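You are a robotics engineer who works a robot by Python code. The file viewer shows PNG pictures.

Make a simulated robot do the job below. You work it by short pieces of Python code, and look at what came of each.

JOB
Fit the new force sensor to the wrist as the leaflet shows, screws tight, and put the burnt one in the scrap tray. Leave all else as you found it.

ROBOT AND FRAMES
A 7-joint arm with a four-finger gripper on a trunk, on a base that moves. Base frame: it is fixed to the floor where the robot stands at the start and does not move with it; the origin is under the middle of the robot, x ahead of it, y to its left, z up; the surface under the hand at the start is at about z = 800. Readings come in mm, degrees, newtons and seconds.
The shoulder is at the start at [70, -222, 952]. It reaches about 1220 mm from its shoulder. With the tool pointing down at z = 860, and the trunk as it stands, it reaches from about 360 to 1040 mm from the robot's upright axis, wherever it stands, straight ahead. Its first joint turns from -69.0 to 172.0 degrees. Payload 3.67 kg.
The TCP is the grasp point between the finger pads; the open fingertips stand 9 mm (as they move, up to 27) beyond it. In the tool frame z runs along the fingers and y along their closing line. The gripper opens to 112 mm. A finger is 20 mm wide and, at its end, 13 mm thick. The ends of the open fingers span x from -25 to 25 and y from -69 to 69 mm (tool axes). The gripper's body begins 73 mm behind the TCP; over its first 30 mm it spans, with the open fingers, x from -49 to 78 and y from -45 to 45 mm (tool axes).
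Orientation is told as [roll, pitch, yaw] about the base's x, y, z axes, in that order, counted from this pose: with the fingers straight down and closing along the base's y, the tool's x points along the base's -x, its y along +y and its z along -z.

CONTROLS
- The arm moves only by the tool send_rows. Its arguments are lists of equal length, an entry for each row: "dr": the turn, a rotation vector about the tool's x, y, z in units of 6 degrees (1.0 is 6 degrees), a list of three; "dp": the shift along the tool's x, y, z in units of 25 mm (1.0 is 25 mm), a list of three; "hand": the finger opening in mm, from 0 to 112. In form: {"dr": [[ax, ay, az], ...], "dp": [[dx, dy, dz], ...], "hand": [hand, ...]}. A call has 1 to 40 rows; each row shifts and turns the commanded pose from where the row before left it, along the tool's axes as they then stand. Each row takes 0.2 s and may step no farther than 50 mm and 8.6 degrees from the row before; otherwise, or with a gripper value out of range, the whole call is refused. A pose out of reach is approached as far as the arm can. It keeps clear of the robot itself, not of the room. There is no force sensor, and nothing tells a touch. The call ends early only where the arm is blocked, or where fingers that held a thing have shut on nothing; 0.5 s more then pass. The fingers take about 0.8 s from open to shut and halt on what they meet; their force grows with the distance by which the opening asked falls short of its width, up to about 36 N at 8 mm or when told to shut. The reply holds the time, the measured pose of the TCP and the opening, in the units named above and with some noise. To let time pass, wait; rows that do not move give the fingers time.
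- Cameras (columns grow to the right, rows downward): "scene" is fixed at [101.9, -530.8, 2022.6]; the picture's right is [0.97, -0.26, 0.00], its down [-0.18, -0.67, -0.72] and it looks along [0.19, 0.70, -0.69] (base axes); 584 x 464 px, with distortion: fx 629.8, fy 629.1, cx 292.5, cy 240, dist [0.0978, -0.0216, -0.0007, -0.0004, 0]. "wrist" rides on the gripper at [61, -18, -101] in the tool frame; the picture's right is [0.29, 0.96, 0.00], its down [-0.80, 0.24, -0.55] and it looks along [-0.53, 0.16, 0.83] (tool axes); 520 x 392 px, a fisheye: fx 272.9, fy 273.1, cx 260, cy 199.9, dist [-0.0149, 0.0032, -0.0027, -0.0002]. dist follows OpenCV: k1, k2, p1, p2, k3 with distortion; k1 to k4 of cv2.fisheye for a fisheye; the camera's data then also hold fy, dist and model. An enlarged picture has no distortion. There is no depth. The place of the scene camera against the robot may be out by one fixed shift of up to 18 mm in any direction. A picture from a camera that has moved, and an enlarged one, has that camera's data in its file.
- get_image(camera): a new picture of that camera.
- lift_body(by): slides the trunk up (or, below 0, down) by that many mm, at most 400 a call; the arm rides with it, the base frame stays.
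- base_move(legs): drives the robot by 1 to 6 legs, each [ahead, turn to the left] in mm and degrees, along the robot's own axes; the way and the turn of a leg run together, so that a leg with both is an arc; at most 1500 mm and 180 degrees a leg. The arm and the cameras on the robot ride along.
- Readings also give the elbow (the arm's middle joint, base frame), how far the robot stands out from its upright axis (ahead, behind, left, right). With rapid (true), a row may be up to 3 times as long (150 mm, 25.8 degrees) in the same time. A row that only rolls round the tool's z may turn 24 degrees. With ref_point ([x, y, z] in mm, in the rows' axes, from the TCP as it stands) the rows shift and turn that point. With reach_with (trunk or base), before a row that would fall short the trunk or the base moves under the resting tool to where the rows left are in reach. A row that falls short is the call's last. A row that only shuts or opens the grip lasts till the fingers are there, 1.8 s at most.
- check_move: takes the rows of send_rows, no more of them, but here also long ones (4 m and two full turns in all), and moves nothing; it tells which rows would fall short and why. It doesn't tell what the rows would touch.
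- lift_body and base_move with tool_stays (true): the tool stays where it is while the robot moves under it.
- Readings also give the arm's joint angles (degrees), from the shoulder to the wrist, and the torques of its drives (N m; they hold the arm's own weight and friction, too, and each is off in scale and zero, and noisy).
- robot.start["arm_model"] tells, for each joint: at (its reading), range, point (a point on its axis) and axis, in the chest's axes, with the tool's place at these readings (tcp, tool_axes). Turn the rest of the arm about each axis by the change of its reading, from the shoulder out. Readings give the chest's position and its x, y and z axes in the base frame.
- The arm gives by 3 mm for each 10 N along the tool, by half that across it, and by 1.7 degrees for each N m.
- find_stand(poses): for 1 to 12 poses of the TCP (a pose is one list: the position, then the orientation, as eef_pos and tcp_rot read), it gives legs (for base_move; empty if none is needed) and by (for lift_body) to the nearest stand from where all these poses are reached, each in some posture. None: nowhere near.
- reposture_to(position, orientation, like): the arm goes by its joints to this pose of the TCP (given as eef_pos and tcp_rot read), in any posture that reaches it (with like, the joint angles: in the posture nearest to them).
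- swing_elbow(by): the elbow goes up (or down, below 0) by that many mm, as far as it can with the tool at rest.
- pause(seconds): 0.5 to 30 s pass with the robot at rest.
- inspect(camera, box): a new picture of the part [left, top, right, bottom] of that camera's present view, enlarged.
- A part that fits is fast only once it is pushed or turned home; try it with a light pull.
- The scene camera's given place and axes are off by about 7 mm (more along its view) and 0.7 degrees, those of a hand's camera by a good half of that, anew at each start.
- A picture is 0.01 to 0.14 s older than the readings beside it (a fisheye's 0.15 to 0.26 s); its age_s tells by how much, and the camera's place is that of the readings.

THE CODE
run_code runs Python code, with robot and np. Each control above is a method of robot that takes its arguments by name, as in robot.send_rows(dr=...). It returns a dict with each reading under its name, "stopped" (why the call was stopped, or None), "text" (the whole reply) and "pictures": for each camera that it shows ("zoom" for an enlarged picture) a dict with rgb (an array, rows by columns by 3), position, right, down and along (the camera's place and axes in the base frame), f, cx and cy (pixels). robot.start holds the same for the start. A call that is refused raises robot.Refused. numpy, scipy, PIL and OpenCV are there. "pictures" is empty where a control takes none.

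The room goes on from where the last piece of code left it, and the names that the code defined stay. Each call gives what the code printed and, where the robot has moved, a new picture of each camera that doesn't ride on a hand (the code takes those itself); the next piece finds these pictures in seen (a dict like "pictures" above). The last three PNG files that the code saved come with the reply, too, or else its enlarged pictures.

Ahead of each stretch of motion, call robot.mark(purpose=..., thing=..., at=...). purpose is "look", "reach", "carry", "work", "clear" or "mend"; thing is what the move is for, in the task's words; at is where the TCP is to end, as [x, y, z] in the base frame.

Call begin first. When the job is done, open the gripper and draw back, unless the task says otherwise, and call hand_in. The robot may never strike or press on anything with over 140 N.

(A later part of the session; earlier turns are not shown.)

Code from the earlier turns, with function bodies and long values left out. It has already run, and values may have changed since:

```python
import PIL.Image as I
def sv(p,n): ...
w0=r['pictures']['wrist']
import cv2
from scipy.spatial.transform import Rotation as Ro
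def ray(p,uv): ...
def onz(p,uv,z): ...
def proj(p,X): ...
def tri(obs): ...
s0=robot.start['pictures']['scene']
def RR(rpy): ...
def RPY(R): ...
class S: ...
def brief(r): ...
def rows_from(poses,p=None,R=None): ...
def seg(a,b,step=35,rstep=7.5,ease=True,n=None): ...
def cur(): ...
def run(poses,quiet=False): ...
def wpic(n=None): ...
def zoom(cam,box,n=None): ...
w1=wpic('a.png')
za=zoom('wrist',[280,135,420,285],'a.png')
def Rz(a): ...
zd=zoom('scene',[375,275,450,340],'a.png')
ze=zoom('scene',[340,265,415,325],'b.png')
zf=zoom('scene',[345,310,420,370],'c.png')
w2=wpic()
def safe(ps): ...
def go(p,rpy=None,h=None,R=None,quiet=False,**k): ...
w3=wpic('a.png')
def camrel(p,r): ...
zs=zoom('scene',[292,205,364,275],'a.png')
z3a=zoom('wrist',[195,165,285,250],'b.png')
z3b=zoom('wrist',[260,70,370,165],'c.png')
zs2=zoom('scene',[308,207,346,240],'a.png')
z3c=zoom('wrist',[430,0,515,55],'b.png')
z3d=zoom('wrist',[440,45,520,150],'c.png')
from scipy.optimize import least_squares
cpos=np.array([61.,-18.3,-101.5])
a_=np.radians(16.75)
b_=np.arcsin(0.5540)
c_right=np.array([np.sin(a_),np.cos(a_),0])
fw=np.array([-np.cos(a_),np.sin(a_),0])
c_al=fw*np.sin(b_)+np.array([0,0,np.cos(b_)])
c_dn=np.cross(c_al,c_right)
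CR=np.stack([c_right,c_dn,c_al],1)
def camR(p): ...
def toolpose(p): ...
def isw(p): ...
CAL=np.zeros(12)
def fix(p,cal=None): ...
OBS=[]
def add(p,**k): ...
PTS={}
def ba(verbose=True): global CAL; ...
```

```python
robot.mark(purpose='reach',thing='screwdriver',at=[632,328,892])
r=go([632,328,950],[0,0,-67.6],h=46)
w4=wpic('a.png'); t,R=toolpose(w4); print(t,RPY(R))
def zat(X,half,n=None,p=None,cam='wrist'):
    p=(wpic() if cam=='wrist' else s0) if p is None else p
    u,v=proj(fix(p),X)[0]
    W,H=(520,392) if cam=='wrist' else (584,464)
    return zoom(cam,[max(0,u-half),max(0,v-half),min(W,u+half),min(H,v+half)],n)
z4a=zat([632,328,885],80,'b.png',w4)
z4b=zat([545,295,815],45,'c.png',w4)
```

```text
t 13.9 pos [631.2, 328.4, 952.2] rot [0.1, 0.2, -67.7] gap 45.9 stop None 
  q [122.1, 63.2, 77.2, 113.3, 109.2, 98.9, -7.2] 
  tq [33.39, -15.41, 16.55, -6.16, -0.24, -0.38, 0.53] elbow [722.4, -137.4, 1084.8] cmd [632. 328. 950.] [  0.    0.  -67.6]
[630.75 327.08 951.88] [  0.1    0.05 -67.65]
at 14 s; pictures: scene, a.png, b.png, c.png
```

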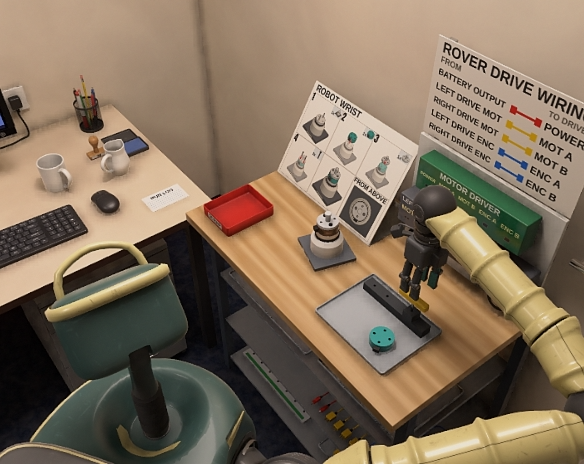

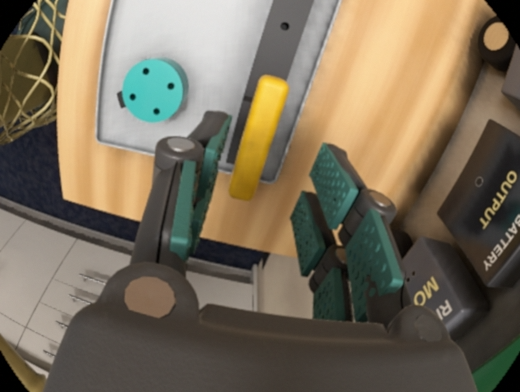

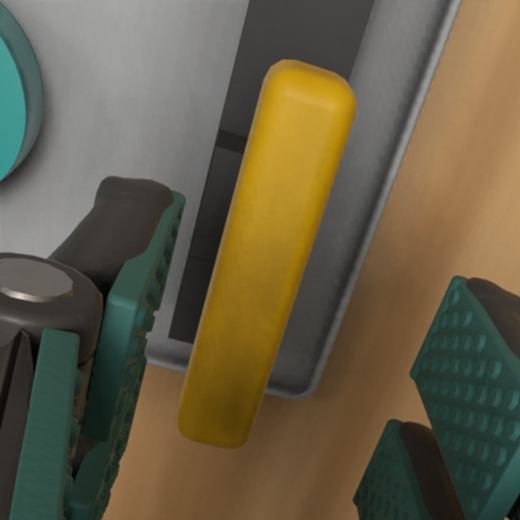

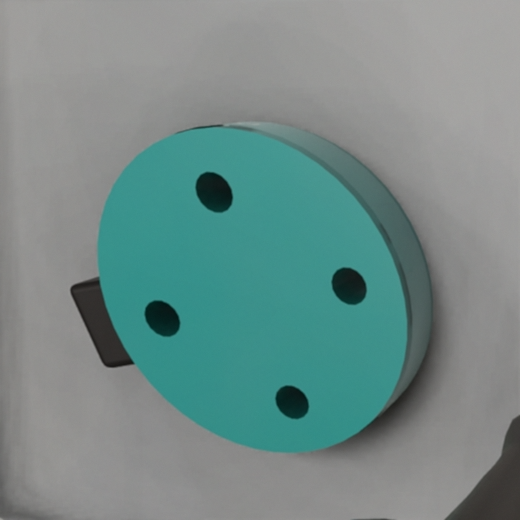

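```python
z4c=zoom('wrist',[250,0,320,60],'a.png')
z4d=zoom('wrist',[280,135,375,230],'b.png')
z4e=zoom('wrist',[175,100,265,200],'c.png')
def blob(p,uv,rad,dark=True,thr=None):
    g=np.asarray(p['rgb']).astype(float).mean(2)
    yy,xx=np.mgrid[:g.shape[0],:g.shape[1]]; d=np.hypot(xx-uv[0],yy-uv[1])
    bg=np.median(g[(d>rad*0.9)&(d<rad)]); fg=np.percentile(g[d<rad*0.45],80 if dark else 20)
    t=(bg+fg)/2 if thr is None else thr
    m=((g<t) if dark else (g>t))&(d<rad)
    n,lab,st,c=cv2.connectedComponentsWithStats(m.astype('uint8'))
    i=1+np.argmax(st[1:,4]); cn=max(cv2.findContours((lab==i).astype('uint8'),cv2.RETR_EXTERNAL,cv2.CHAIN_APPROX_NONE)[0],key=len)
    e=cv2.fitEllipse(cn); return np.array(e[0]),np.array(e[1])
for p,uv,rd in [(z4b,(214,192),32),(z4b,(349,286),32),(z4b,(292,402),32),(z4b,(162,318),32),(zf,(229,178),20),(zf,(310,157),20),(zf,(346,224),20),(zf,(264,246),20),(z3b,(256,237),25),(z3b,(119,366),25),(ze,(270,157),18),(ze,(367,239),18)]: print(blob(p,uv,rd))
```

```text
(array([213.74, 191.72]), array([32.12, 42.6 ]))
(array([348.66, 285.7 ]), array([31.02, 38.39]))
(array([291.72, 401.86]), array([28.35, 35.55]))
(array([161.91, 318.  ]), array([29.09, 38.99]))
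(array([228.83, 178.11]), array([16.27, 21.19]))
(array([310.03, 156.26]), array([16.03, 20.85]))
(array([346.43, 223.79]), array([16.43, 21.36]))
(array([264.3 , 246.07]), array([16.59, 21.28]))
(array([256.04, 236.45]), array([26.56, 30.48]))
(array([119.48, 365.49]), array([24.82, 27.01]))
(array([270.56, 156.65]), array([15.2 , 21.04]))
(array([366.81, 238.7 ]), array([15.64, 21.47]))
at 14 s; pictures: a.png, b.png, c.png
```

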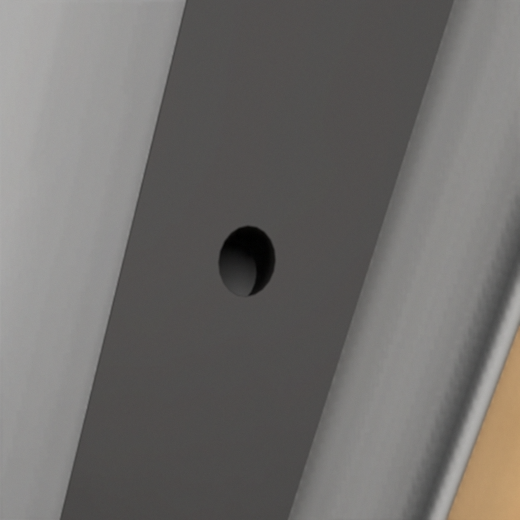

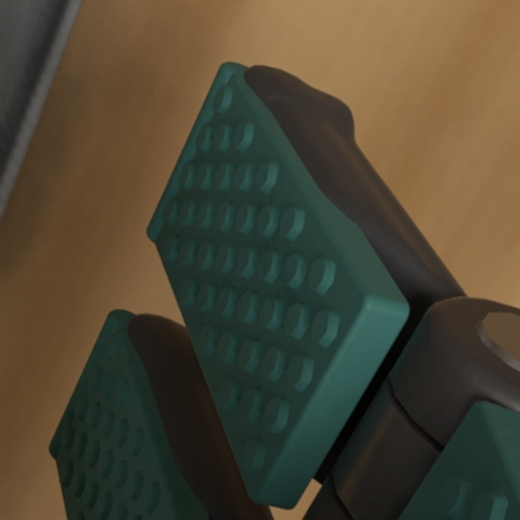

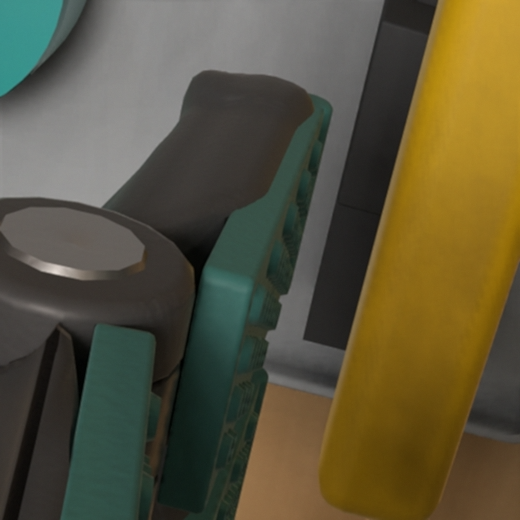

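```python
add(z4b,n1=(213.74,191.72),n2=(348.66,285.7),n3=(291.72,401.86),n4=(161.91,318))
add(zf,n1=(228.83,178.11),n2=(310.03,156.26),n3=(346.43,223.79),n4=(264.3,246.07))
add(z4c,h2=(246.5,260.5)); add(z4e,b3=(304,339))
ba()
def toolray(p,uv,cal=None):
    t,R=toolpose(p); o,d=ray(fix(p,cal),uv); return R.T@(o-t),R.T@d
def ontool(p,uv,ax,val):
    o,d=toolray(p,uv); return o+d*(val-o[ax])/d[ax]
for uv in [(222,62),(146,235),(110,310),(49,452),(366,297),(251,500)]: print(ontool(z4d,uv,1,23.5))
for uv,x in [((333,103),25),((252,283),25),((205,513),5)]: print(ontool(z4e,uv,0,x))
def ymask(p):
    a=np.asarray(p['rgb']).astype(float); return (a[...,2]<0.36*a[...,0])&(a[...,0]>60)
def outline(m,n=80):
    m=cv2.morphologyEx(m.astype('uint8'),cv2.MORPH_OPEN,np.ones((3,3)))
    c=max(cv2.findContours(m,cv2.RETR_EXTERNAL,cv2.CHAIN_APPROX_NONE)[0],key=cv2.contourArea)[:,0]
    return c[np.linspace(0,len(c)-1,n).astype(int)]
def rays(p,uvs):
    q=fix(p); return np.array(q['position']),np.array([ray(q,uv)[1] for uv in uvs])
RS=[rays(p,outline(ymask(p))) for p in (z3a,z4a,zd)]
def boxres(x):
    c=x[:3];Rb=Rz(x[3]);hs=x[4:7];rr=x[7];out=[]
    for o,D in RS:
        t0=np.linalg.norm(c-o); T=t0+np.arange(-50,50,0.25)
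        Pq=((o-c)[None,None]+D[:,None]*T[None,:,None])@Rb
        q=np.abs(Pq)-(hs-rr); sd=np.linalg.norm(np.maximum(q,0),axis=2)+np.minimum(q.max(2),0)-rr
        out.append(sd.min(1))
    return np.concatenate(out)
s=least_squares(boxres,[632,328,883,-67.6,45,9,9,3],loss='soft_l1',f_scale=0.3); print(s.x,np.abs(s.fun).reshape(3,-1).mean(1))
```

```text
cost 82.64355896928929 n 50 cal [ 6.54  3.95  0.92  0.26 -0.02 -0.34 -9.75 -2.37 10.98 -0.56  0.1  -0.48] 
 sd [1.32 1.49 2.94 0.16 0.22 0.18 7.23 4.81 7.01 0.21 0.24 0.24]
b1 [556.83 465.56 822.73] sd [1.19 1.34 3.4 ] res [0.14 0.1 ]
b1b [557.29 465.65 798.2 ] sd [1.18 1.34 3.47] res [0.12 0.09]
b2 [584.64 477.47 822.79] sd [1.28 1.44 3.45] res [0.17 0.12]
b3 [635.96 279.6  824.18] sd [0.98 0.91 3.27] res [0.39 0.31 0.13]
dh [630.5  331.52 843.53] sd [1.07 1.   3.28] res [0.06 0.03]
f1 [488.86 631.25 901.67] sd [1.83 3.09 4.04] res [0.03 0.35]
f2 [528.75 637.82 898.93] sd [2.26 4.55 5.13] res [0.04 0.5 ]
h1 [580.69 448.61 822.69] sd [1.18 1.27 3.35] res [4.28 2.44 0.24 0.35]
h2 [598.18 406.53 823.61] sd [1.09 1.14 3.31] res [2.59 1.95 0.26 0.39 0.24]
k1 [610.87 339.88 843.41] sd [1.02 0.98 3.27] res [0.8  0.31]
k3 [622.44 312.64 843.85] sd [1.01 0.94 3.26] res [0.09 0.04]
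knob [508.52 634.81 925.65] sd [1.97 3.62 4.32] res [0.02 0.3 ]
n1 [526.66 306.69 821.99] sd [0.69 0.75 3.24] res [0.07 0.12]
n2 [554.05 308.22 822.07] sd [0.75 0.8  3.24] res [0.08 0.14]
n3 [555.55 280.92 822.21] sd [0.71 0.75 3.23] res [0.08 0.13]
n4 [528.15 279.38 822.19] sd [0.65 0.72 3.23] res [0.06 0.09]
sA [510.05 614.23 904.94] sd [1.91 3.49 4.39] res [0.03 0.4 ]
st1 [453.69 559.49 800.55] sd [1.42 1.53 3.45] res [3.1  0.16 0.36 0.79]
st2 [573.86 568.47 803.77] sd [1.64 1.62 3.49] res [0.53 0.26 1.22]
st4 [442.54 692.63 799.09] sd [1.96 3.17 4.27] res [0.55 0.45 1.02]
[35.21 23.5   8.14]
[18.37 23.5   7.32]
[ 9.8 23.5  7.7]
[-6.87 23.5   6.55]
[ 36.49  23.5  -32.46]
[ 20.61  23.5  -32.74]
[ 25.   -17.1   41.43]
[ 25.   -18.79  -8.39]
[  5.   -18.22 -10.71]
[629.7  333.51 887.02 -66.61  41.94   8.56   9.93   3.91] [0.14 0.24 0.26]
at 14 s; pictures: none, as the robot has not moved
```

```python
def camdir(p,uv):
    o,d=ray(p,uv); M0=np.stack([p['right'],p['down'],p['along']],1); dc=np.linalg.solve(M0,d); return dc/np.linalg.norm(dc)
# finger params g: xo, xi, yg, ztip, zbase
FOB=[(camdir(z4d,(222,62)),lambda g:[g[0],g[2],g[3]]),(camdir(z4d,(146,235)),lambda g:[g[1],g[2],g[3]]),(camdir(z4d,(110,310)),lambda g:[-g[1],g[2],g[3]]),(camdir(z4d,(49,452)),lambda g:[-g[0],g[2],g[3]]),
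(camdir(z4d,(366,297)),lambda g:[g[0],g[2],g[4]]),(camdir(z4d,(251,500)),lambda g:[g[1],g[2],g[4]]),(camdir(z4e,(333,103)),lambda g:[g[0],-g[2],g[3]]),(camdir(z4e,(252,283)),lambda g:[g[0],-g[2],g[4]]),(camdir(z4e,(205,513)),lambda g:[g[1],-g[2],g[4]])]
STA={}
def skey(p): return tuple(np.round(p['position'],1))+tuple(np.round(p['right'],4))
def fix(p,cal=None,sta=True):
    cal=CAL if cal is None else cal
    q=dict(p); M=camR(p)
    if isw(p):
        t,Rt=toolpose(p)
        if sta and skey(p) in STA:
            e=STA[skey(p)]; t=t+e[:3]; Rt=Ro.from_rotvec(e[3:],degrees=True).as_matrix()@Rt
        q['position']=t+Rt@(cpos+cal[0:3]); M=Rt@CR@Ro.from_rotvec(cal[3:6],degrees=True).as_matrix()
    else:
        q['position']=np.array(p['position'])+cal[6:9]; M=M@Ro.from_rotvec(cal[9:12],degrees=True).as_matrix()
    q['right'],q['down'],q['along']=M.T; return q
def toolray(p,uv): return cpos+CAL[:3],CR@Ro.from_rotvec(CAL[3:6],degrees=True).as_matrix()@camdir(p,uv)
PRE={skey(w0),skey(w1)}
def ba(verbose=True,sp=0.5,sr=0.08,fing=0.4):
    global CAL,FG
    names=sorted({n for _,n,_ in OBS}); names=[n for n in names if len({skey(o[0]) for o in OBS if o[1]==n})>1]
    ob=[o for o in OBS if o[1] in names]
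    keys=[]; 
    for p,_,_ in ob:
        if isw(p) and skey(p) not in keys: keys.append(skey(p))
    W=np.array([isw(p) for p,_,_ in ob]); DC=np.array([camdir(p,uv) for p,_,uv in ob]); IX=np.array([names.index(n) for _,n,_ in ob])
    KI=np.array([keys.index(skey(p)) if isw(p) else 0 for p,_,_ in ob]); F=np.array([p['f'] for p,_,_ in ob])
    T0=np.array([toolpose(p)[0] if isw(p) else p['position'] for p,_,_ in ob],float); RT=np.array([toolpose(p)[1] if isw(p) else camR(p) for p,_,_ in ob])
    X0=np.array([PTS[n] if n in PTS else tri([(fix(p),uv) for p,m,uv in ob if m==n])[0] for n in names])
    D0=np.linalg.norm(X0[IX]-np.array([p['position'] for p,_,_ in ob]),axis=1); SG=np.hypot(D0/F*1.0,0.08)
    nk=len(keys); ssd=np.array([[1.5]*3+[0.15]*3 if k in PRE else [sp]*3+[sr]*3 for k in keys])
    g0=np.array([24.6,5.2,23.6,25,-20]); gs=np.array([.4,.4,.7,3,10])
    def res(x,raw=False):
        cal=x[:12];g=x[12:17];E=x[17:17+6*nk].reshape(-1,6);X=x[17+6*nk:].reshape(-1,3)
        Rw=CR@Ro.from_rotvec(cal[3:6],degrees=True).as_matrix();Rs=Ro.from_rotvec(cal[9:12],degrees=True).as_matrix()
        RE=Ro.from_rotvec(E[:,3:],degrees=True).as_matrix()
        Rt=RE[KI]@RT
        oo=np.where(W[:,None],T0+E[KI,:3]+Rt@(cpos+cal[:3]),T0+cal[6:9])
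        d=np.where(W[:,None],np.einsum('nij,nj->ni',Rt,DC@Rw.T),np.einsum('nij,nj->ni',RT,DC@Rs.T))
        v=X[IX]-oo; v/=np.linalg.norm(v,axis=1)[:,None]; e=np.cross(v,d)*D0[:,None]
        fe=np.array([np.cross(np.array(f(g))-cpos-cal[:3],Rw@dc) for dc,f in FOB])
        if raw: return e,fe
        return np.concatenate([(e/SG[:,None]).ravel(),fe.ravel()/fing,(g-g0)/gs,(E/ssd).ravel(),cal/np.array([2.5,2.5,3,.3,.3,.3,12,12,12,.6,.6,.6])])
    s=least_squares(res,np.concatenate([CAL,g0,np.zeros(6*nk),X0.ravel()]))
    CAL=s.x[:12]; FG=s.x[12:17]; sd=np.sqrt(np.diag(np.linalg.inv(s.jac.T@s.jac))); b=17+6*nk
    for i,n in enumerate(names): PTS[n]=s.x[b+3*i:b+3+3*i]
    for i,k in enumerate(keys): STA[k]=s.x[17+6*i:23+6*i]
    e,fe=res(s.x,True)
    print('cost',round(2*s.cost,1),'n',len(ob),'cal',CAL,'\n sd',sd[:12],'fing',FG,np.linalg.norm(fe,axis=1))
    if verbose:
        for k in keys: print('sta',np.array(k[:3]),STA[k])
        for i,n in enumerate(names):
            if verbose is True or n in verbose: print(n,PTS[n],'sd',sd[b+3*i:b+3+3*i],'res',np.linalg.norm(e[IX==i],axis=1))
ba(fing=50,verbose=False)
ba()
RS=[rays(p,outline(ymask(p))) for p in (z3a,z4a,zd)]
s=least_squares(boxres,[632,328,883,-67.6,45,9,9,3],loss='soft_l1',f_scale=0.3); print(s.x,np.abs(s.fun).reshape(3,-1).mean(1))
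```

```text
cost 34.5 n 50 cal [ 3.12  0.21 -0.28  0.23 -0.01  0.08 -2.83  2.61 -5.73 -0.29  0.09 -0.05] 
 sd [1.59 1.74 2.94 0.2  0.23 0.24 7.92 7.35 8.47 0.26 0.27 0.29] fing [ 24.6    5.2   23.6   25.   -19.98] [3.2  3.11 3.16 3.12 4.29 4.47 3.72 2.38 2.62]
cost 62.3 n 50 cal [  0.35  -2.28   0.18   0.52   0.06   0.07   1.54   6.21 -12.56  -0.29   0.01   0.07] 
 sd [0.8  0.55 2.19 0.18 0.19 0.19 7.69 6.52 7.32 0.26 0.26 0.26] fing [ 24.71   5.33  23.73  24.2  -20.57] [0.41 0.6  0.47 0.35 0.58 0.83 0.99 0.63 0.55]
sta [ 284.9  393.9 1081.6] [ 1.53 -0.32  1.91  0.04 -0.08 -0.08]
sta [ 362.3  447.2 1115.1] [-0.46 -0.97 -0.41 -0.09  0.03  0.01]
sta [ 496.7  409.7 1107.5] [-0.66  0.28  0.09  0.01  0.04  0.02]
sta [ 590.5  376.4 1053.4] [ 0.54 -0.14 -0.24 -0.   -0.03 -0.02]
b1 [555.31 457.58 829.45] sd [1.   0.89 2.76] res [0.07 0.05]
b1b [555.65 457.83 805.47] sd [1.03 0.95 2.85] res [0.03 0.02]
b2 [582.69 469.21 829.21] sd [1.1  0.97 2.84] res [0. 0.]
b3 [631.81 275.07 829.46] sd [0.9  0.89 2.73] res [0.37 0.27 0.1 ]
dh [626.85 325.77 848.69] sd [0.94 0.76 2.68] res [0.04 0.01]
f1 [489.61 616.97 910.55] sd [1.45 3.12 3.78] res [0.02 0.24]
f2 [527.96 621.61 909.2 ] sd [1.98 5.13 5.4 ] res [0.02 0.32]
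h1 [578.57 440.78 829.42] sd [1.01 0.83 2.74] res [3.15 1.96 0.08 0.17]
h2 [595.53 399.33 829.93] sd [0.91 0.73 2.69] res [1.08 1.25 0.23 0.15 0.1 ]
k1 [607.66 334.07 848.72] sd [0.89 0.72 2.66] res [0.73 0.25]
k3 [618.84 307.32 848.95] sd [0.9  0.78 2.67] res [0.14 0.05]
knob [508.66 619.34 934.62] sd [1.55 3.83 4.21] res [0.02 0.22]
n1 [525.3  302.34 827.81] sd [0.81 0.79 2.66] res [0.01 0.02]
n2 [552.01 303.64 827.85] sd [0.79 0.78 2.67] res [0.03 0.05]
n3 [553.32 276.99 827.74] sd [0.79 0.85 2.68] res [0.04 0.08]
n4 [526.61 275.69 827.76] sd [0.81 0.86 2.67] res [0.   0.01]
sA [510.02 599.69 914.04] sd [1.55 3.74 4.33] res [0.01 0.14]
st1 [454.99 549.18 810.34] sd [1.28 1.44 2.94] res [2.44 0.25 0.26 0.56]
st2 [572.42 557.9  811.81] sd [1.42 1.54 3.07] res [0.43 0.21 1.28]
st4 [443.96 676.23 812.47] sd [1.76 3.32 4.14] res [0.22 0.16 0.09]
[625.96 327.42 891.65 -67.04  40.99   8.34   9.72   3.85] [0.09 0.12 0.15]
at 14 s; pictures: none, as the robot has not moved
```

```python
robot.mark(purpose='reach',thing='screwdriver',at=[626.9,327.9,900])
ps=seg(cur(),([626.9,327.9,900],RR([0,0,-67.1]),34),step=20)
ps+=[(ps[-1][0],ps[-1][1],34),(ps[-1][0],ps[-1][1],0)]
r=run(safe(ps))
w5=wpic('a.png'); t,R=toolpose(w5); print(t,RPY(R))
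z5a=zoom('wrist',[190,90,350,290],'b.png')
z5s=zoom('scene',[380,270,452,335],'c.png')
DRV_HOME=cur()
```

```text
t 15.5 pos [626.7, 328.6, 901.5] rot [-0.1, 0.0, -67.3] gap 18.0 stop None 
  q [119.7, 64.3, 74.9, 116.1, 106.5, 95.0, -6.8] 
  tq [32.37, -14.34, 16.29, -5.37, -0.47, -0.38, 0.45] elbow [724.3, -141.4, 1073.4] cmd [626.9 327.9 900. ] [  0.    0.  -67.1]
[626.13 326.42 901.45] [ -0.07   0.03 -67.25]
at 16 s; pictures: scene, a.png, b.png, c.png
```

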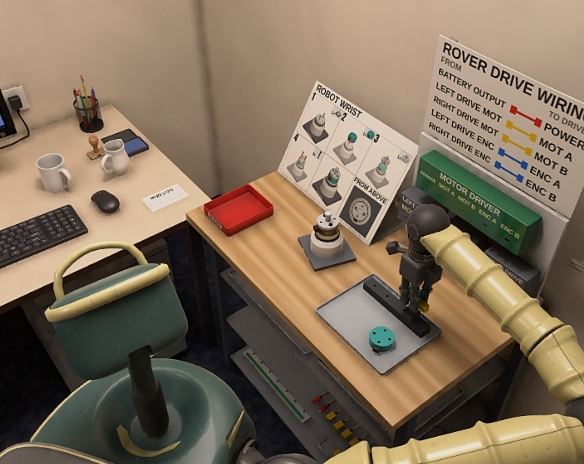

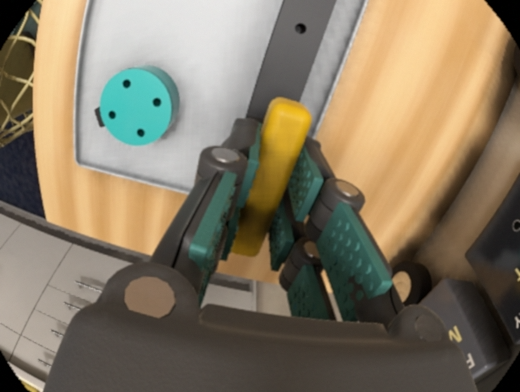

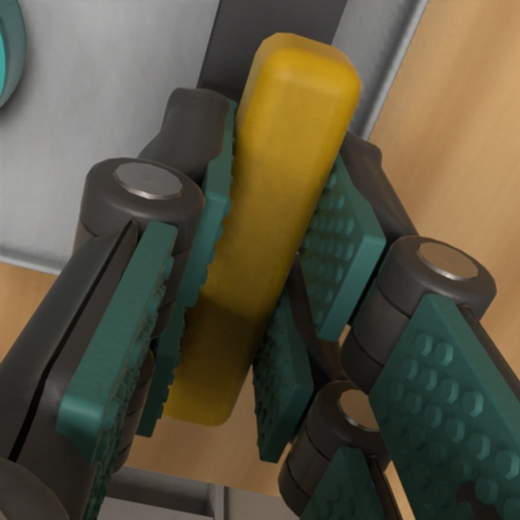

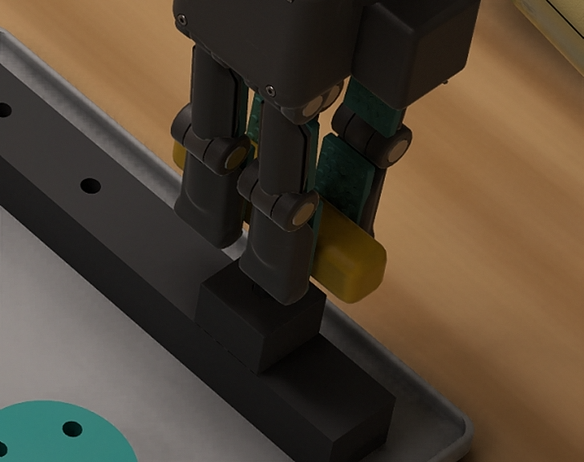

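```python
def autoblobs(p,names,rad_mm=5.5):
    q=fix(p); out={}
    for n in names:
        uv=proj(q,PTS[n])[0]; rd=max(np.linalg.norm(proj(q,PTS[n]+d)[0]-uv) for d in ([rad_mm,0,0],[0,rad_mm,0],[rad_mm*.7,rad_mm*.7,0],[rad_mm*.7,-rad_mm*.7,0]))
        c,ax=blob(p,uv,rd*1.2); c,ax=blob(p,c,rd); out[n]=tuple(c); print(n,uv,c,ax)
    return out
z5b=zat([539,290,828],48,None,w5); add(z5b,**autoblobs(z5b,['n1','n2','n3','n4']))
z5c=zat(PTS['h2'],35,'a.png',w5)
def spline(way,step=35,rstep=7.5,rad=25):
    # way: list of (p,R,h); corners rounded, eased ends
    pts=[cur()]+[(np.array(p,float),R,h) for p,R,h in way]
    L=[max(np.linalg.norm(b[0]-a[0])/step,np.degrees(Ro.from_matrix(a[1].T@b[1]).magnitude())/rstep,1e-3) for a,b in zip(pts,pts[1:])]
    C=np.concatenate([[0],np.cumsum(L)]); n=max(2,int(np.ceil(C[-1]*1.25)))
    def lin(s):
        s=np.clip(s,0,C[-1]); i=min(np.searchsorted(C,s,side='right')-1,len(L)-1); u=(s-C[i])/L[i]; a,b=pts[i],pts[i+1]
        return a[0]+(b[0]-a[0])*u,a[1]@Ro.from_rotvec(Ro.from_matrix(a[1].T@b[1]).as_rotvec()*u).as_matrix(),a[2]+(b[2]-a[2])*u
    out=[]
    for t in np.arange(1,n+1)/n:
        s=C[-1]*(0.5*t+0.5*(3*t*t-2*t**3)); P,R,h=lin(s)
        for i in range(1,len(L)):
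            w0_=min(L[i-1]/2,L[i-1]*rad/max(np.linalg.norm(pts[i][0]-pts[i-1][0]),1e-6)); w1_=min(L[i]/2,L[i]*rad/max(np.linalg.norm(pts[i+1][0]-pts[i][0]),1e-6))
            if C[i]-w0_<s<C[i]+w1_:
                u=(s-C[i]+w0_)/(w0_+w1_); P=(1-u)**2*lin(C[i]-w0_)[0]+2*u*(1-u)*pts[i][0]+u*u*lin(C[i]+w1_)[0]
        out.append((P,R,h))
    return out
robot.mark(purpose='carry',thing='screwdriver to the first screw',at=[510,600,1030])
ps=spline([(S.p+[0,0,85],S.R,0),([535,545,1045],RR([0,0,-135]),0)])
r=run(safe(ps))
w6=wpic('b.png'); t,R=toolpose(w6); print(t,RPY(R))
z6a=zat([509,619,912],45,'c.png',w6)
```

```text
n1 [261.5  187.97] [266.12 192.37] [33.63 46.51]
n2 [411.15 288.51] [414.22 291.64] [32.28 40.96]
n3 [353.31 407.63] [356.32 409.3 ] [28.62 37.64]
n4 [210.89 320.23] [215.38 323.02] [29.87 42.27]
t 19.0 pos [535.1, 545.1, 1046.3] rot [-0.2, 0.0, -134.7] gap 18.0 stop None 
  q [126.1, 34.3, 73.5, 90.1, 119.2, 95.0, 62.7] 
  tq [44.86, -7.49, 16.53, -8.13, -0.42, -0.54, 0.47] elbow [650.1, 81.2, 1208.0] cmd [ 535.  545. 1045.] [   0.    0. -135.]
[ 535.83  544.64 1045.26] [  -0.09    0.01 -134.78]
at 19 s; pictures: scene, a.png, b.png, c.png
```

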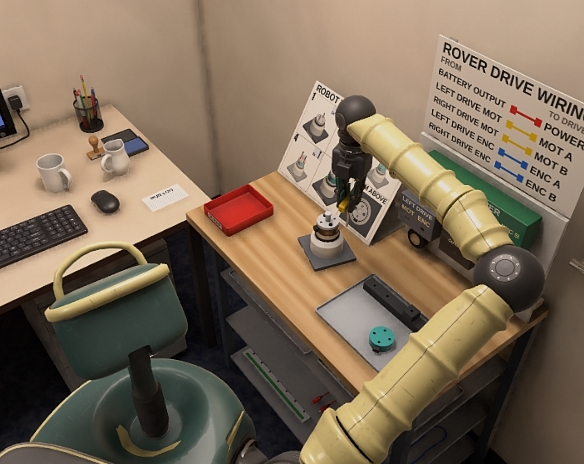

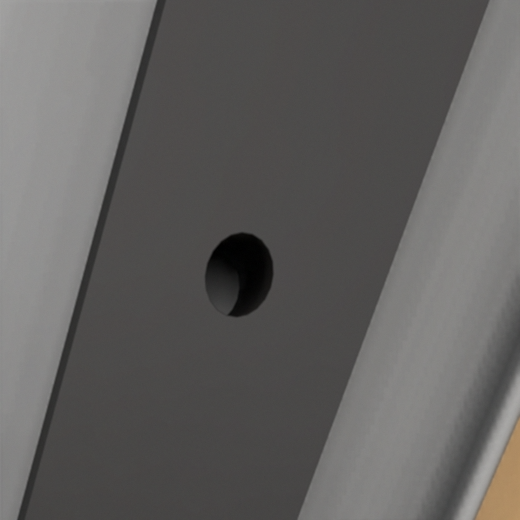

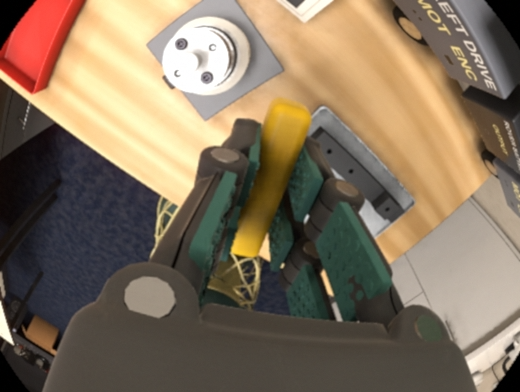

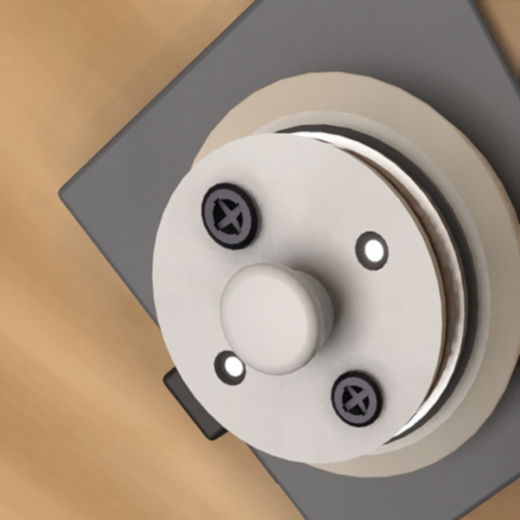

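```python
add(z5c,h2=(238.5,274.2))
z6A=zoom('wrist',[187,57,227,97],'a.png'); z6B=zoom('wrist',[161,24,201,64],'b.png')
z6s=zoom('scene',[322,185,372,240],'c.png')
z6b=zoom('wrist',[300,110,410,225]); z6c=zoom('wrist',[135,0,295,130])
```

```text
at 19 s; pictures: a.png, b.png, c.png
```

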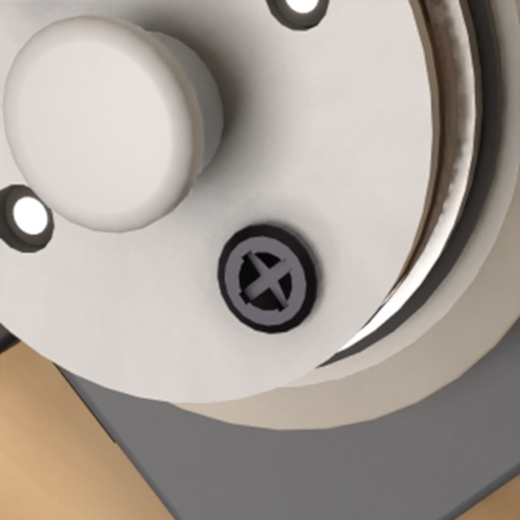

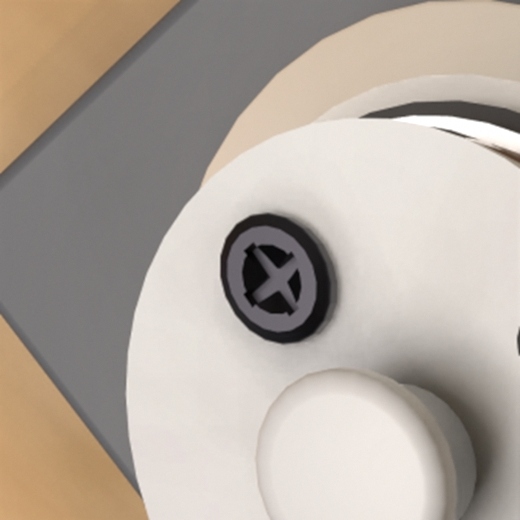

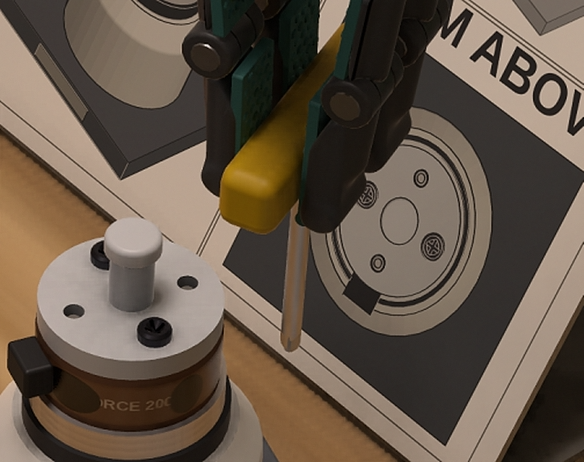

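```python
sv(z6b,'a.png'); sv(z6c,'b.png'); z6t=zoom('scene',[375,275,450,340],'c.png')
```

```text
at 19 s; pictures: a.png, b.png, c.png
```

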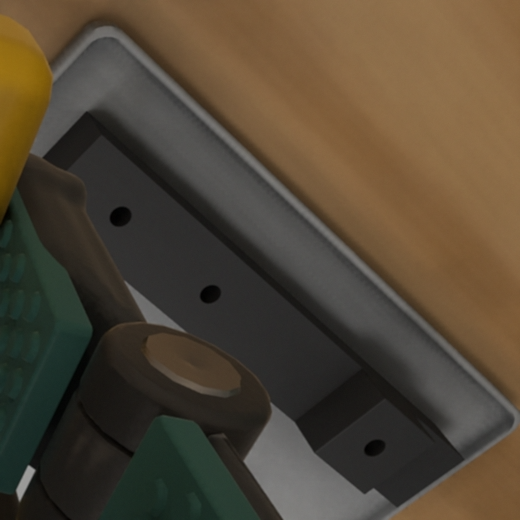

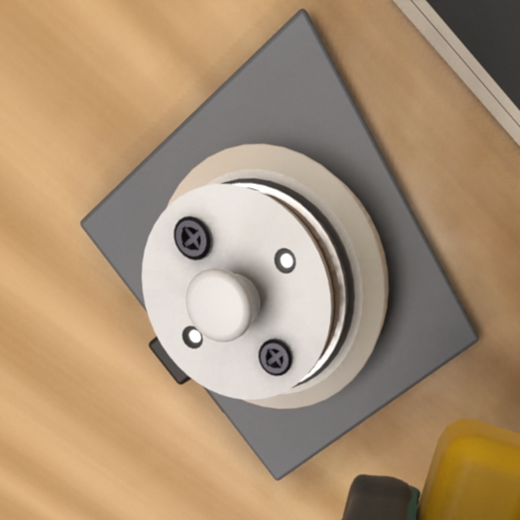

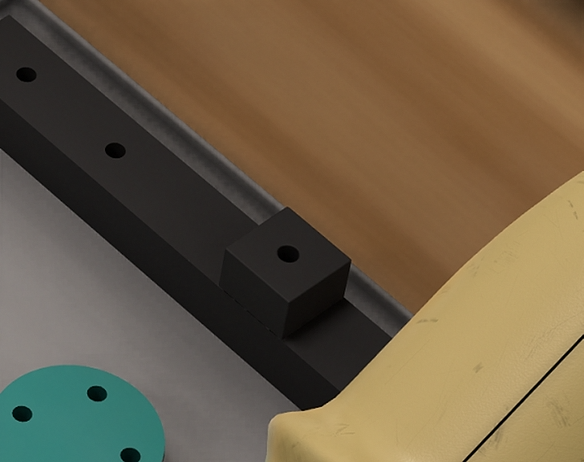

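```python
OBS[:]=[o for o in OBS if o[1] not in('dh','st1','st2','st4') and skey(o[0]) not in PRE]
add(z6b,h1=tuple(blob(z6b,(120,216),20)[0]),h2=tuple(blob(z6b,(210,294),20)[0]),dh=tuple(blob(z6b,(374,447),20)[0]))
add(z6t,dh=tuple(blob(z6t,(287,254),20)[0]))
f1=blob(z6a,(230,367),26,thr=140); f2=blob(z6a,(372,251),28,thr=140); print(f1,f2)
def ringfit(p,uv,rad,lo=60,hi=135):
    g=np.asarray(p['rgb']).astype(float).mean(2); yy,xx=np.mgrid[:g.shape[0],:g.shape[1]]
    m=((g>lo)&(g<hi)&(np.hypot(xx-uv[0],yy-uv[1])<rad)).astype('uint8'); m=cv2.morphologyEx(m,cv2.MORPH_OPEN,np.ones((4,4)))
    c=max(cv2.findContours(m,cv2.RETR_EXTERNAL,cv2.CHAIN_APPROX_NONE)[0],key=cv2.contourArea); return cv2.fitEllipse(cv2.convexHull(c))
print(ringfit(z6A,(265,280),48),ringfit(z6B,(271,278),58))
add(z6a,f1=(230,367.5),f2=tuple(f2[0])); add(z6A,sA=(264.5,280.5)); add(z6B,sB=(271.3,278.5))
add(z6s,f1=(73.5,311.5),f2=(187.5,282.5),sA=(154,326.5))
ba()
def topview(p,c,half,scale=None,n=None,size=520):
    # picture warped to a level plane at c[2]; right = +x, up = +y
    sc=size/(2*half); u,v=np.meshgrid(np.arange(size),np.arange(size))
    X=np.stack([c[0]+(u-size/2)/sc,c[1]-(v-size/2)/sc,np.full(u.shape,c[2])],-1).reshape(-1,3)
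    m=proj(fix(p),X).reshape(size,size,2).astype('float32')
    im=cv2.remap(np.asarray(p['rgb']).astype('uint8'),m[...,0],m[...,1],cv2.INTER_CUBIC)
    if n: I.fromarray(im).save(n)
    return im
sA=PTS['sA']; sB=onz(fix(z6B),(271.3,278.5),sA[2]); print(sA,sB,np.linalg.norm(sA-sB),np.linalg.norm(PTS['f1']-PTS['f2']))
I.fromarray(np.hstack([topview(z6A,sA,6.5),topview(z6B,sB,6.5)])).save('a.png')
def tp(p):
    t,Rt=toolpose(p)
    if skey(p) in STA: e=STA[skey(p)]; t=t+e[:3]; Rt=Ro.from_rotvec(e[3:],degrees=True).as_matrix()@Rt
    return t,Rt
t,R=tp(w6)
for zz in (40,60,80,85,90,95): print(zz,proj(fix(z6s),t+R@[0,0,zz]))
u=proj(fix(s0),t+R@[0,0,85])[0]
z6u=zoom('scene',[u[0]-10,u[1]-9,u[0]+10,u[1]+7],'b.png')
for zz in (70,80,85,90,95): print(zz,proj(fix(z6u),t+R@[0,0,zz]))
```

```text
(array([229.5 , 367.68]), array([27.85, 33.73])) (array([371.2 , 250.44]), array([31.78, 38.98]))
((265.7352600097656, 281.5395812988281), (79.16142272949219, 91.35945892333984), 154.10389709472656) ((272.1534729003906, 279.4224548339844), (85.87944030761719, 109.67670440673828), 156.40164184570312)
cost 53.9 n 49 cal [  0.19  -2.32   1.12   0.28   0.11   0.3    4.2    6.45 -10.    -0.38  -0.01   0.36] 
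 sd [0.7  0.37 2.11 0.17 0.13 0.16 6.32 5.69 7.19 0.27 0.23 0.21] fing [ 24.58   5.3   23.53  23.43 -20.54] [0.43 0.61 0.47 0.29 0.59 0.77 1.17 0.61 0.67]
sta [ 496.7  409.7 1107.5] [-0.82 -0.03 -0.22 -0.01  0.06  0.01]
sta [ 590.5  376.4 1053.4] [ 0.85 -0.22 -0.52 -0.   -0.06 -0.05]
sta [ 585.8  375.6 1003. ] [0.11 0.45 0.42 0.01 0.01 0.  ]
sta [ 565.9  600.7 1146.8] [-0.15 -0.21  0.34 -0.04  0.   -0.01]
b1 [557.02 457.42 827.36] sd [0.58 0.68 2.59] res [0.15 0.1 ]
b1b [557.41 457.7  803.26] sd [0.61 0.71 2.66] res [0. 0.]
b2 [584.64 469.11 826.83] sd [0.63 0.71 2.67] res [0. 0.]
b3 [633.14 274.   827.68] sd [0.64 0.72 2.5 ] res [0.19 0.22 0.12]
dh [627.92 325.57 847.26] sd [0.61 0.66 2.54] res [0.1  0.08]
f1 [491.11 614.13 911.8 ] sd [0.76 0.79 2.34] res [0.1  0.15 0.12 0.12]
f2 [528.8  617.17 911.83] sd [0.7  0.76 2.37] res [0.03 0.13 0.11 0.1 ]
h1 [580.23 440.32 827.62] sd [0.49 0.55 2.49] res [0.08 0.09 0.08]
h2 [597.23 398.85 827.72] sd [0.45 0.49 2.49] res [0.18 0.2  0.18 0.09 0.26]
k1 [609.06 333.23 846.91] sd [0.58 0.56 2.47] res [0.73 0.25]
k3 [620.17 306.36 847.2 ] sd [0.62 0.62 2.47] res [0.1  0.04]
knob [509.86 615.5  936.75] sd [1.21 3.06 3.64] res [0.   0.02]
n1 [526.54 301.94 825.97] sd [0.66 0.75 2.37] res [0.03 0.04 0.04]
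n2 [553.23 303.12 825.99] sd [0.6  0.71 2.4 ] res [0.03 0.07 0.02]
n3 [554.44 276.42 825.89] sd [0.64 0.79 2.39] res [0.04 0.12 0.07]
n4 [527.74 275.26 825.92] sd [0.69 0.83 2.37] res [0.04 0.01 0.04]
sA [511.37 596.78 915.46] sd [0.68 0.71 2.31] res [0.07 0.13 0.02 0.22]
[511.37 596.78 915.46] [508.31 634.45 915.46] 37.79157864968552 37.8106064840734
40 [[302.43 200.06]]
60 [[298.42 251.88]]
80 [[294.49 302.77]]
85 [[293.52 315.35]]
90 [[292.55 327.87]]
95 [[291.59 340.34]]
70 [[300.4  169.69]]
80 [[296.79 216.41]]
85 [[295.   239.61]]
90 [[293.22 262.71]]
95 [[291.44 285.7 ]]
at 19 s; pictures: a.png, b.png
```

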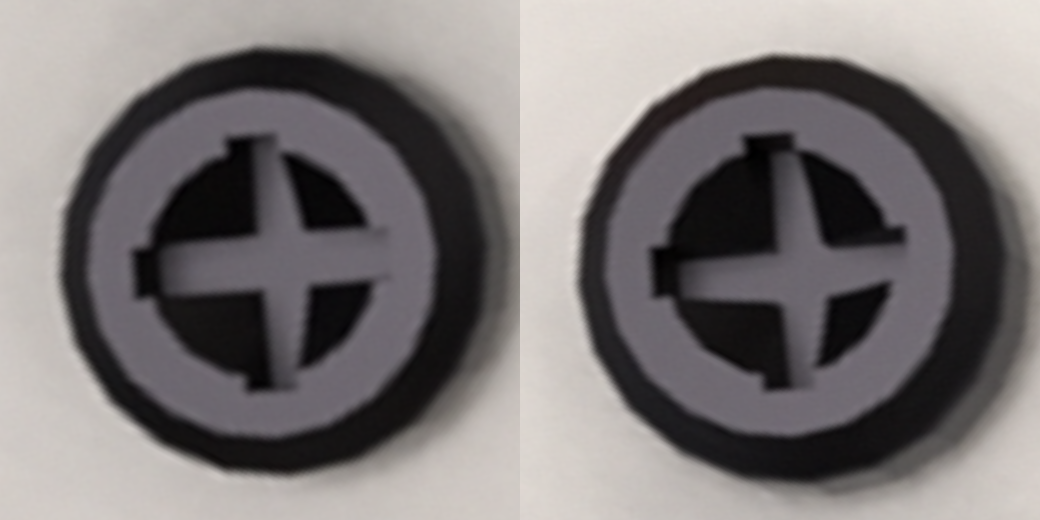

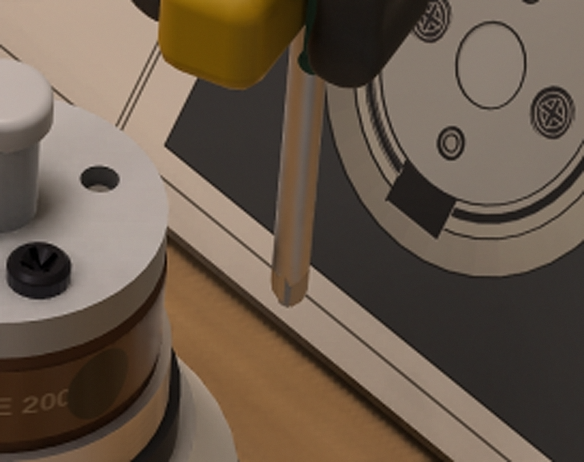

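```python
TIP=98.5
robot.mark(purpose='carry',thing='screwdriver to the first screw',at=[511,597,1026])
r=go([511.0,597.1,1025.5],[0,0,-175.4],step=25)
w7=wpic(); t,R=toolpose(w7); print(t,RPY(R))
z7a=zat([510,612,913],50,'a.png',w7)
z7s=zoom('scene',[308,195,350,235],'b.png')
print(proj(fix(z7s),t+R@[0,0,TIP]),proj(fix(z7s),sA+[0,0,12]),proj(fix(z7a),[sA,sB,PTS['f1'],PTS['f2']]))
```

```text
t 20.8 pos [510.8, 596.5, 1026.4] rot [0.0, 0.3, -175.0] gap 18.0 stop None 
  q [127.2, 27.6, 67.9, 85.7, 122.2, 90.0, 101.9] 
  tq [47.58, -4.43, 15.72, -9.82, -0.38, -0.56, 0.47] elbow [614.1, 128.5, 1229.7] cmd [ 511.   597.1 1025.5] [   0.     0.  -175.4]
[ 510.55  597.18 1026.14] [  -0.03    0.32 -175.12]
[[310.51 292.47]] [[312.37 294.37]] [[352.82 312.87]
 [137.19 248.17]
 [221.69 376.25]
 [276.62 162.67]]
at 21 s; pictures: scene, a.png, b.png
```

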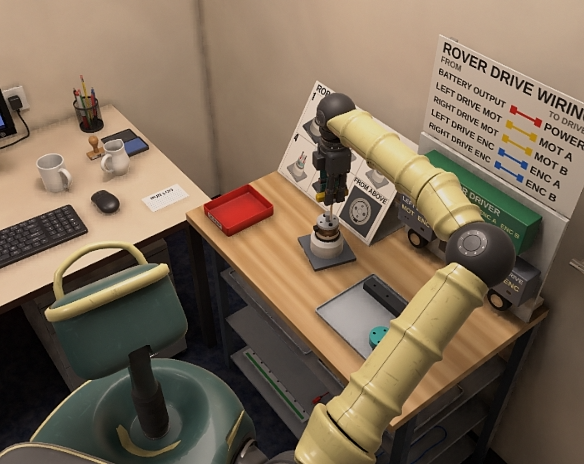

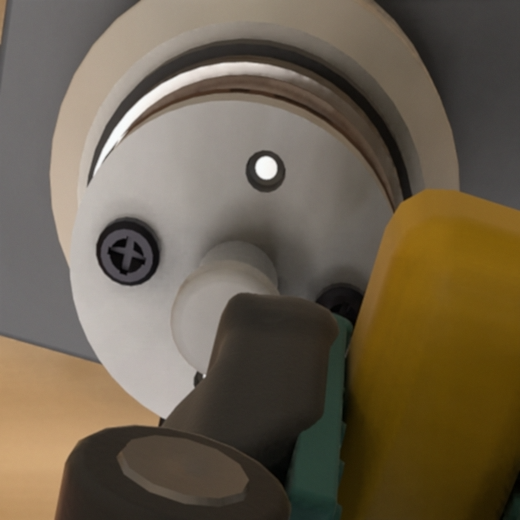

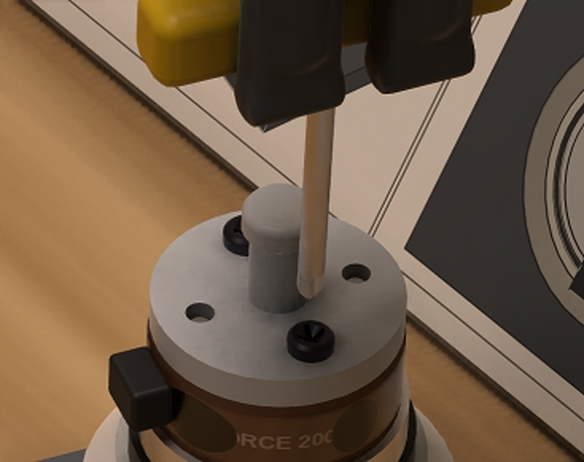

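```python
print(wpic()['position'],w7['position'])
READ={}
def note_read(p,pos,rot): 
    t,R=toolpose(p); READ.setdefault(skey(p),[]).append(np.concatenate([np.array(pos)-t,Ro.from_matrix(RR(rot)@R.T).as_rotvec(degrees=True)]))
note_read(w3,[555.1,385.4,1005.8],[.1,.2,-39.8]);note_read(w4,[631.2,328.4,952.2],[.1,.2,-67.7]);note_read(w5,[626.7,328.6,901.5],[-.1,0,-67.3]);note_read(w6,[535.1,545.1,1046.3],[-.2,0,-134.7]);note_read(w7,[510.8,596.5,1026.4],[0,.3,-175])
TOB=[(skey(w6),toolpose(w6),z6u,(289.5,303)),(skey(w7),toolpose(w7),z7s,(309,296))]
def ba(verbose=True,sp=0.65,sr=0.08,fing=0.5):
    global CAL,FG,TIPV
    names=sorted({n for _,n,_ in OBS}); names=[n for n in names if len({skey(o[0]) for o in OBS if o[1]==n})>1]
    ob=[o for o in OBS if o[1] in names]
    keys=[]
    for p,_,_ in ob:
        if isw(p) and skey(p) not in keys: keys.append(skey(p))
    W=np.array([isw(p) for p,_,_ in ob]); DC=np.array([camdir(p,uv) for p,_,uv in ob]); IX=np.array([names.index(n) for _,n,_ in ob])
    KI=np.array([keys.index(skey(p)) if isw(p) else 0 for p,_,_ in ob]); F=np.array([p['f'] for p,_,_ in ob])
    T0=np.array([toolpose(p)[0] if isw(p) else p['position'] for p,_,_ in ob],float); RT=np.array([toolpose(p)[1] if isw(p) else camR(p) for p,_,_ in ob])
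    X0=np.array([PTS[n] if n in PTS else tri([(fix(p),uv) for p,m,uv in ob if m==n])[0] for n in names])
    D0=np.linalg.norm(X0[IX]-np.array([p['position'] for p,_,_ in ob]),axis=1); SG=np.hypot(D0/F*0.8,0.06)
    nk=len(keys); ssd=np.array([np.array([sp]*3+[sr]*3)/np.sqrt(1+len(READ.get(k,[]))) for k in keys]); smu=np.array([np.sum(READ.get(k,[np.zeros(6)]),0)/(1+len(READ.get(k,[]))) for k in keys])
    g0=np.array([24.6,5.2,23.6,25,-20,0,0,98.5]); gs=np.array([.4,.4,.7,2,10,1.5,.7,3])
    tob=[(keys.index(k),tp_,np.array(p['position']),camR(p),camdir(p,uv)) for k,tp_,p,uv in TOB if k in keys]
    def res(x,raw=False):
        cal=x[:12];g=x[12:20];E=x[20:20+6*nk].reshape(-1,6);X=x[20+6*nk:].reshape(-1,3)
        Rw=CR@Ro.from_rotvec(cal[3:6],degrees=True).as_matrix();Rs=Ro.from_rotvec(cal[9:12],degrees=True).as_matrix()
        RE=Ro.from_rotvec(E[:,3:],degrees=True).as_matrix()
        Rt=RE[KI]@RT
        oo=np.where(W[:,None],T0+E[KI,:3]+Rt@(cpos+cal[:3]),T0+cal[6:9])
        d=np.where(W[:,None],np.einsum('nij,nj->ni',Rt,DC@Rw.T),np.einsum('nij,nj->ni',RT,DC@Rs.T))
        v=X[IX]-oo; v/=np.linalg.norm(v,axis=1)[:,None]; e=np.cross(v,d)*D0[:,None]
        fe=np.array([np.cross(np.array(f(g))-cpos-cal[:3],Rw@dc) for dc,f in FOB])
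        te=np.array([np.cross(tp_[0]+E[i,:3]+RE[i]@tp_[1]@g[5:8]-o-cal[6:9],M@Rs@dc) for i,tp_,o,M,dc in tob])
        if raw: return e,fe,te
        return np.concatenate([(e/SG[:,None]).ravel(),fe.ravel()/fing,te.ravel()/0.3,(g-g0)/gs,((E-smu)/ssd).ravel(),cal/np.array([2.5,2.5,3,.3,.3,.3,12,12,12,.6,.6,.6])])
    s=least_squares(res,np.concatenate([CAL,g0,np.zeros(6*nk),X0.ravel()]))
    CAL=s.x[:12]; FG=s.x[12:17]; TIPV=s.x[17:20]; sd=np.sqrt(np.diag(np.linalg.inv(s.jac.T@s.jac))); b=20+6*nk
    for i,n in enumerate(names): PTS[n]=s.x[b+3*i:b+3+3*i]
    for i,k in enumerate(keys): STA[k]=s.x[20+6*i:26+6*i]
    e,fe,te=res(s.x,True)
    print('cost',round(2*s.cost,1),'n',len(ob),'cal',CAL,'\n sd',sd[:12],'fing',FG,'tip',TIPV,sd[17:20],np.linalg.norm(te,axis=1))
    if verbose:
        for k in (keys if verbose is True else keys[-2:]): print('sta',np.array(k[:3]),STA[k],'prior',smu[keys.index(k)][:3])
        for i,n in enumerate(names):
            if verbose is True or n in verbose: print(n,PTS[n],'sd',sd[b+3*i:b+3+3*i],'res',np.linalg.norm(e[IX==i],axis=1))
print(blob(z7a,(265,170),30,thr=120),ringfit(z7a,(127,253),29,45,110))
add(z7a,f2=tuple(blob(z7a,(265,170),30,thr=120)[0]),sB=(126.7,253))
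ba(['sA','sB','f1','f2','h1','h2','dh'])
t,R=tp(w7); print('tip',t+R@TIPV, t+R@TIPV-PTS['sA'])
```

```text
[ 569.2  620.5 1128. ] [ 569.2  620.5 1128. ]
(array([265.26, 173.81]), array([39.84, 50.31])) ((127.15357971191406, 256.1094055175781), (50.330379486083984, 55.2491455078125), 140.77244567871094)
cost 64.1 n 52 cal [  0.98  -2.65   1.16   0.23   0.14   0.27   3.54   6.16 -13.9   -0.25  -0.02   0.22] 
 sd [0.6  0.36 1.51 0.15 0.12 0.14 5.45 4.67 6.28 0.23 0.2  0.18] fing [ 24.79   5.32  23.81  24.85 -19.49] tip [-2.04  0.38 96.98] [0.56 0.47 1.65] [0.22 0.27]
sta [ 565.9  600.7 1146.8] [-0.85  0.03  1.02  0.01  0.07  0.03] prior [-0.36  0.23  0.52]
sta [ 569.2  620.5 1128. ] [ 0.45 -0.36 -0.16 -0.02  0.    0.06] prior [ 0.13 -0.34  0.13]
dh [627.47 326.84 847.98] sd [0.52 0.53 1.92] res [0. 0.]
f1 [490.33 615.03 912.17] sd [0.57 0.54 1.63] res [0.1  0.21 0.12 0.12]
f2 [527.89 618.15 912.32] sd [0.51 0.47 1.65] res [0.12 0.28 0.12 0.18 0.25]
h1 [579.67 441.4  828.38] sd [0.36 0.4  1.84] res [0.09 0.08 0.04]
h2 [596.8  400.03 828.41] sd [0.34 0.37 1.85] res [0.09 0.12 0.14 0.07 0.17]
sA [510.63 597.7  915.83] sd [0.51 0.47 1.61] res [0.07 0.16 0.05 0.25]
sB [506.24 636.13 910.17] sd [1.08 0.62 3.68] res [0.1  0.18]
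tip [509.54 596.35 928.99] [-1.09 -1.35 13.16]
at 21 s; pictures: none, as the robot has not moved
```

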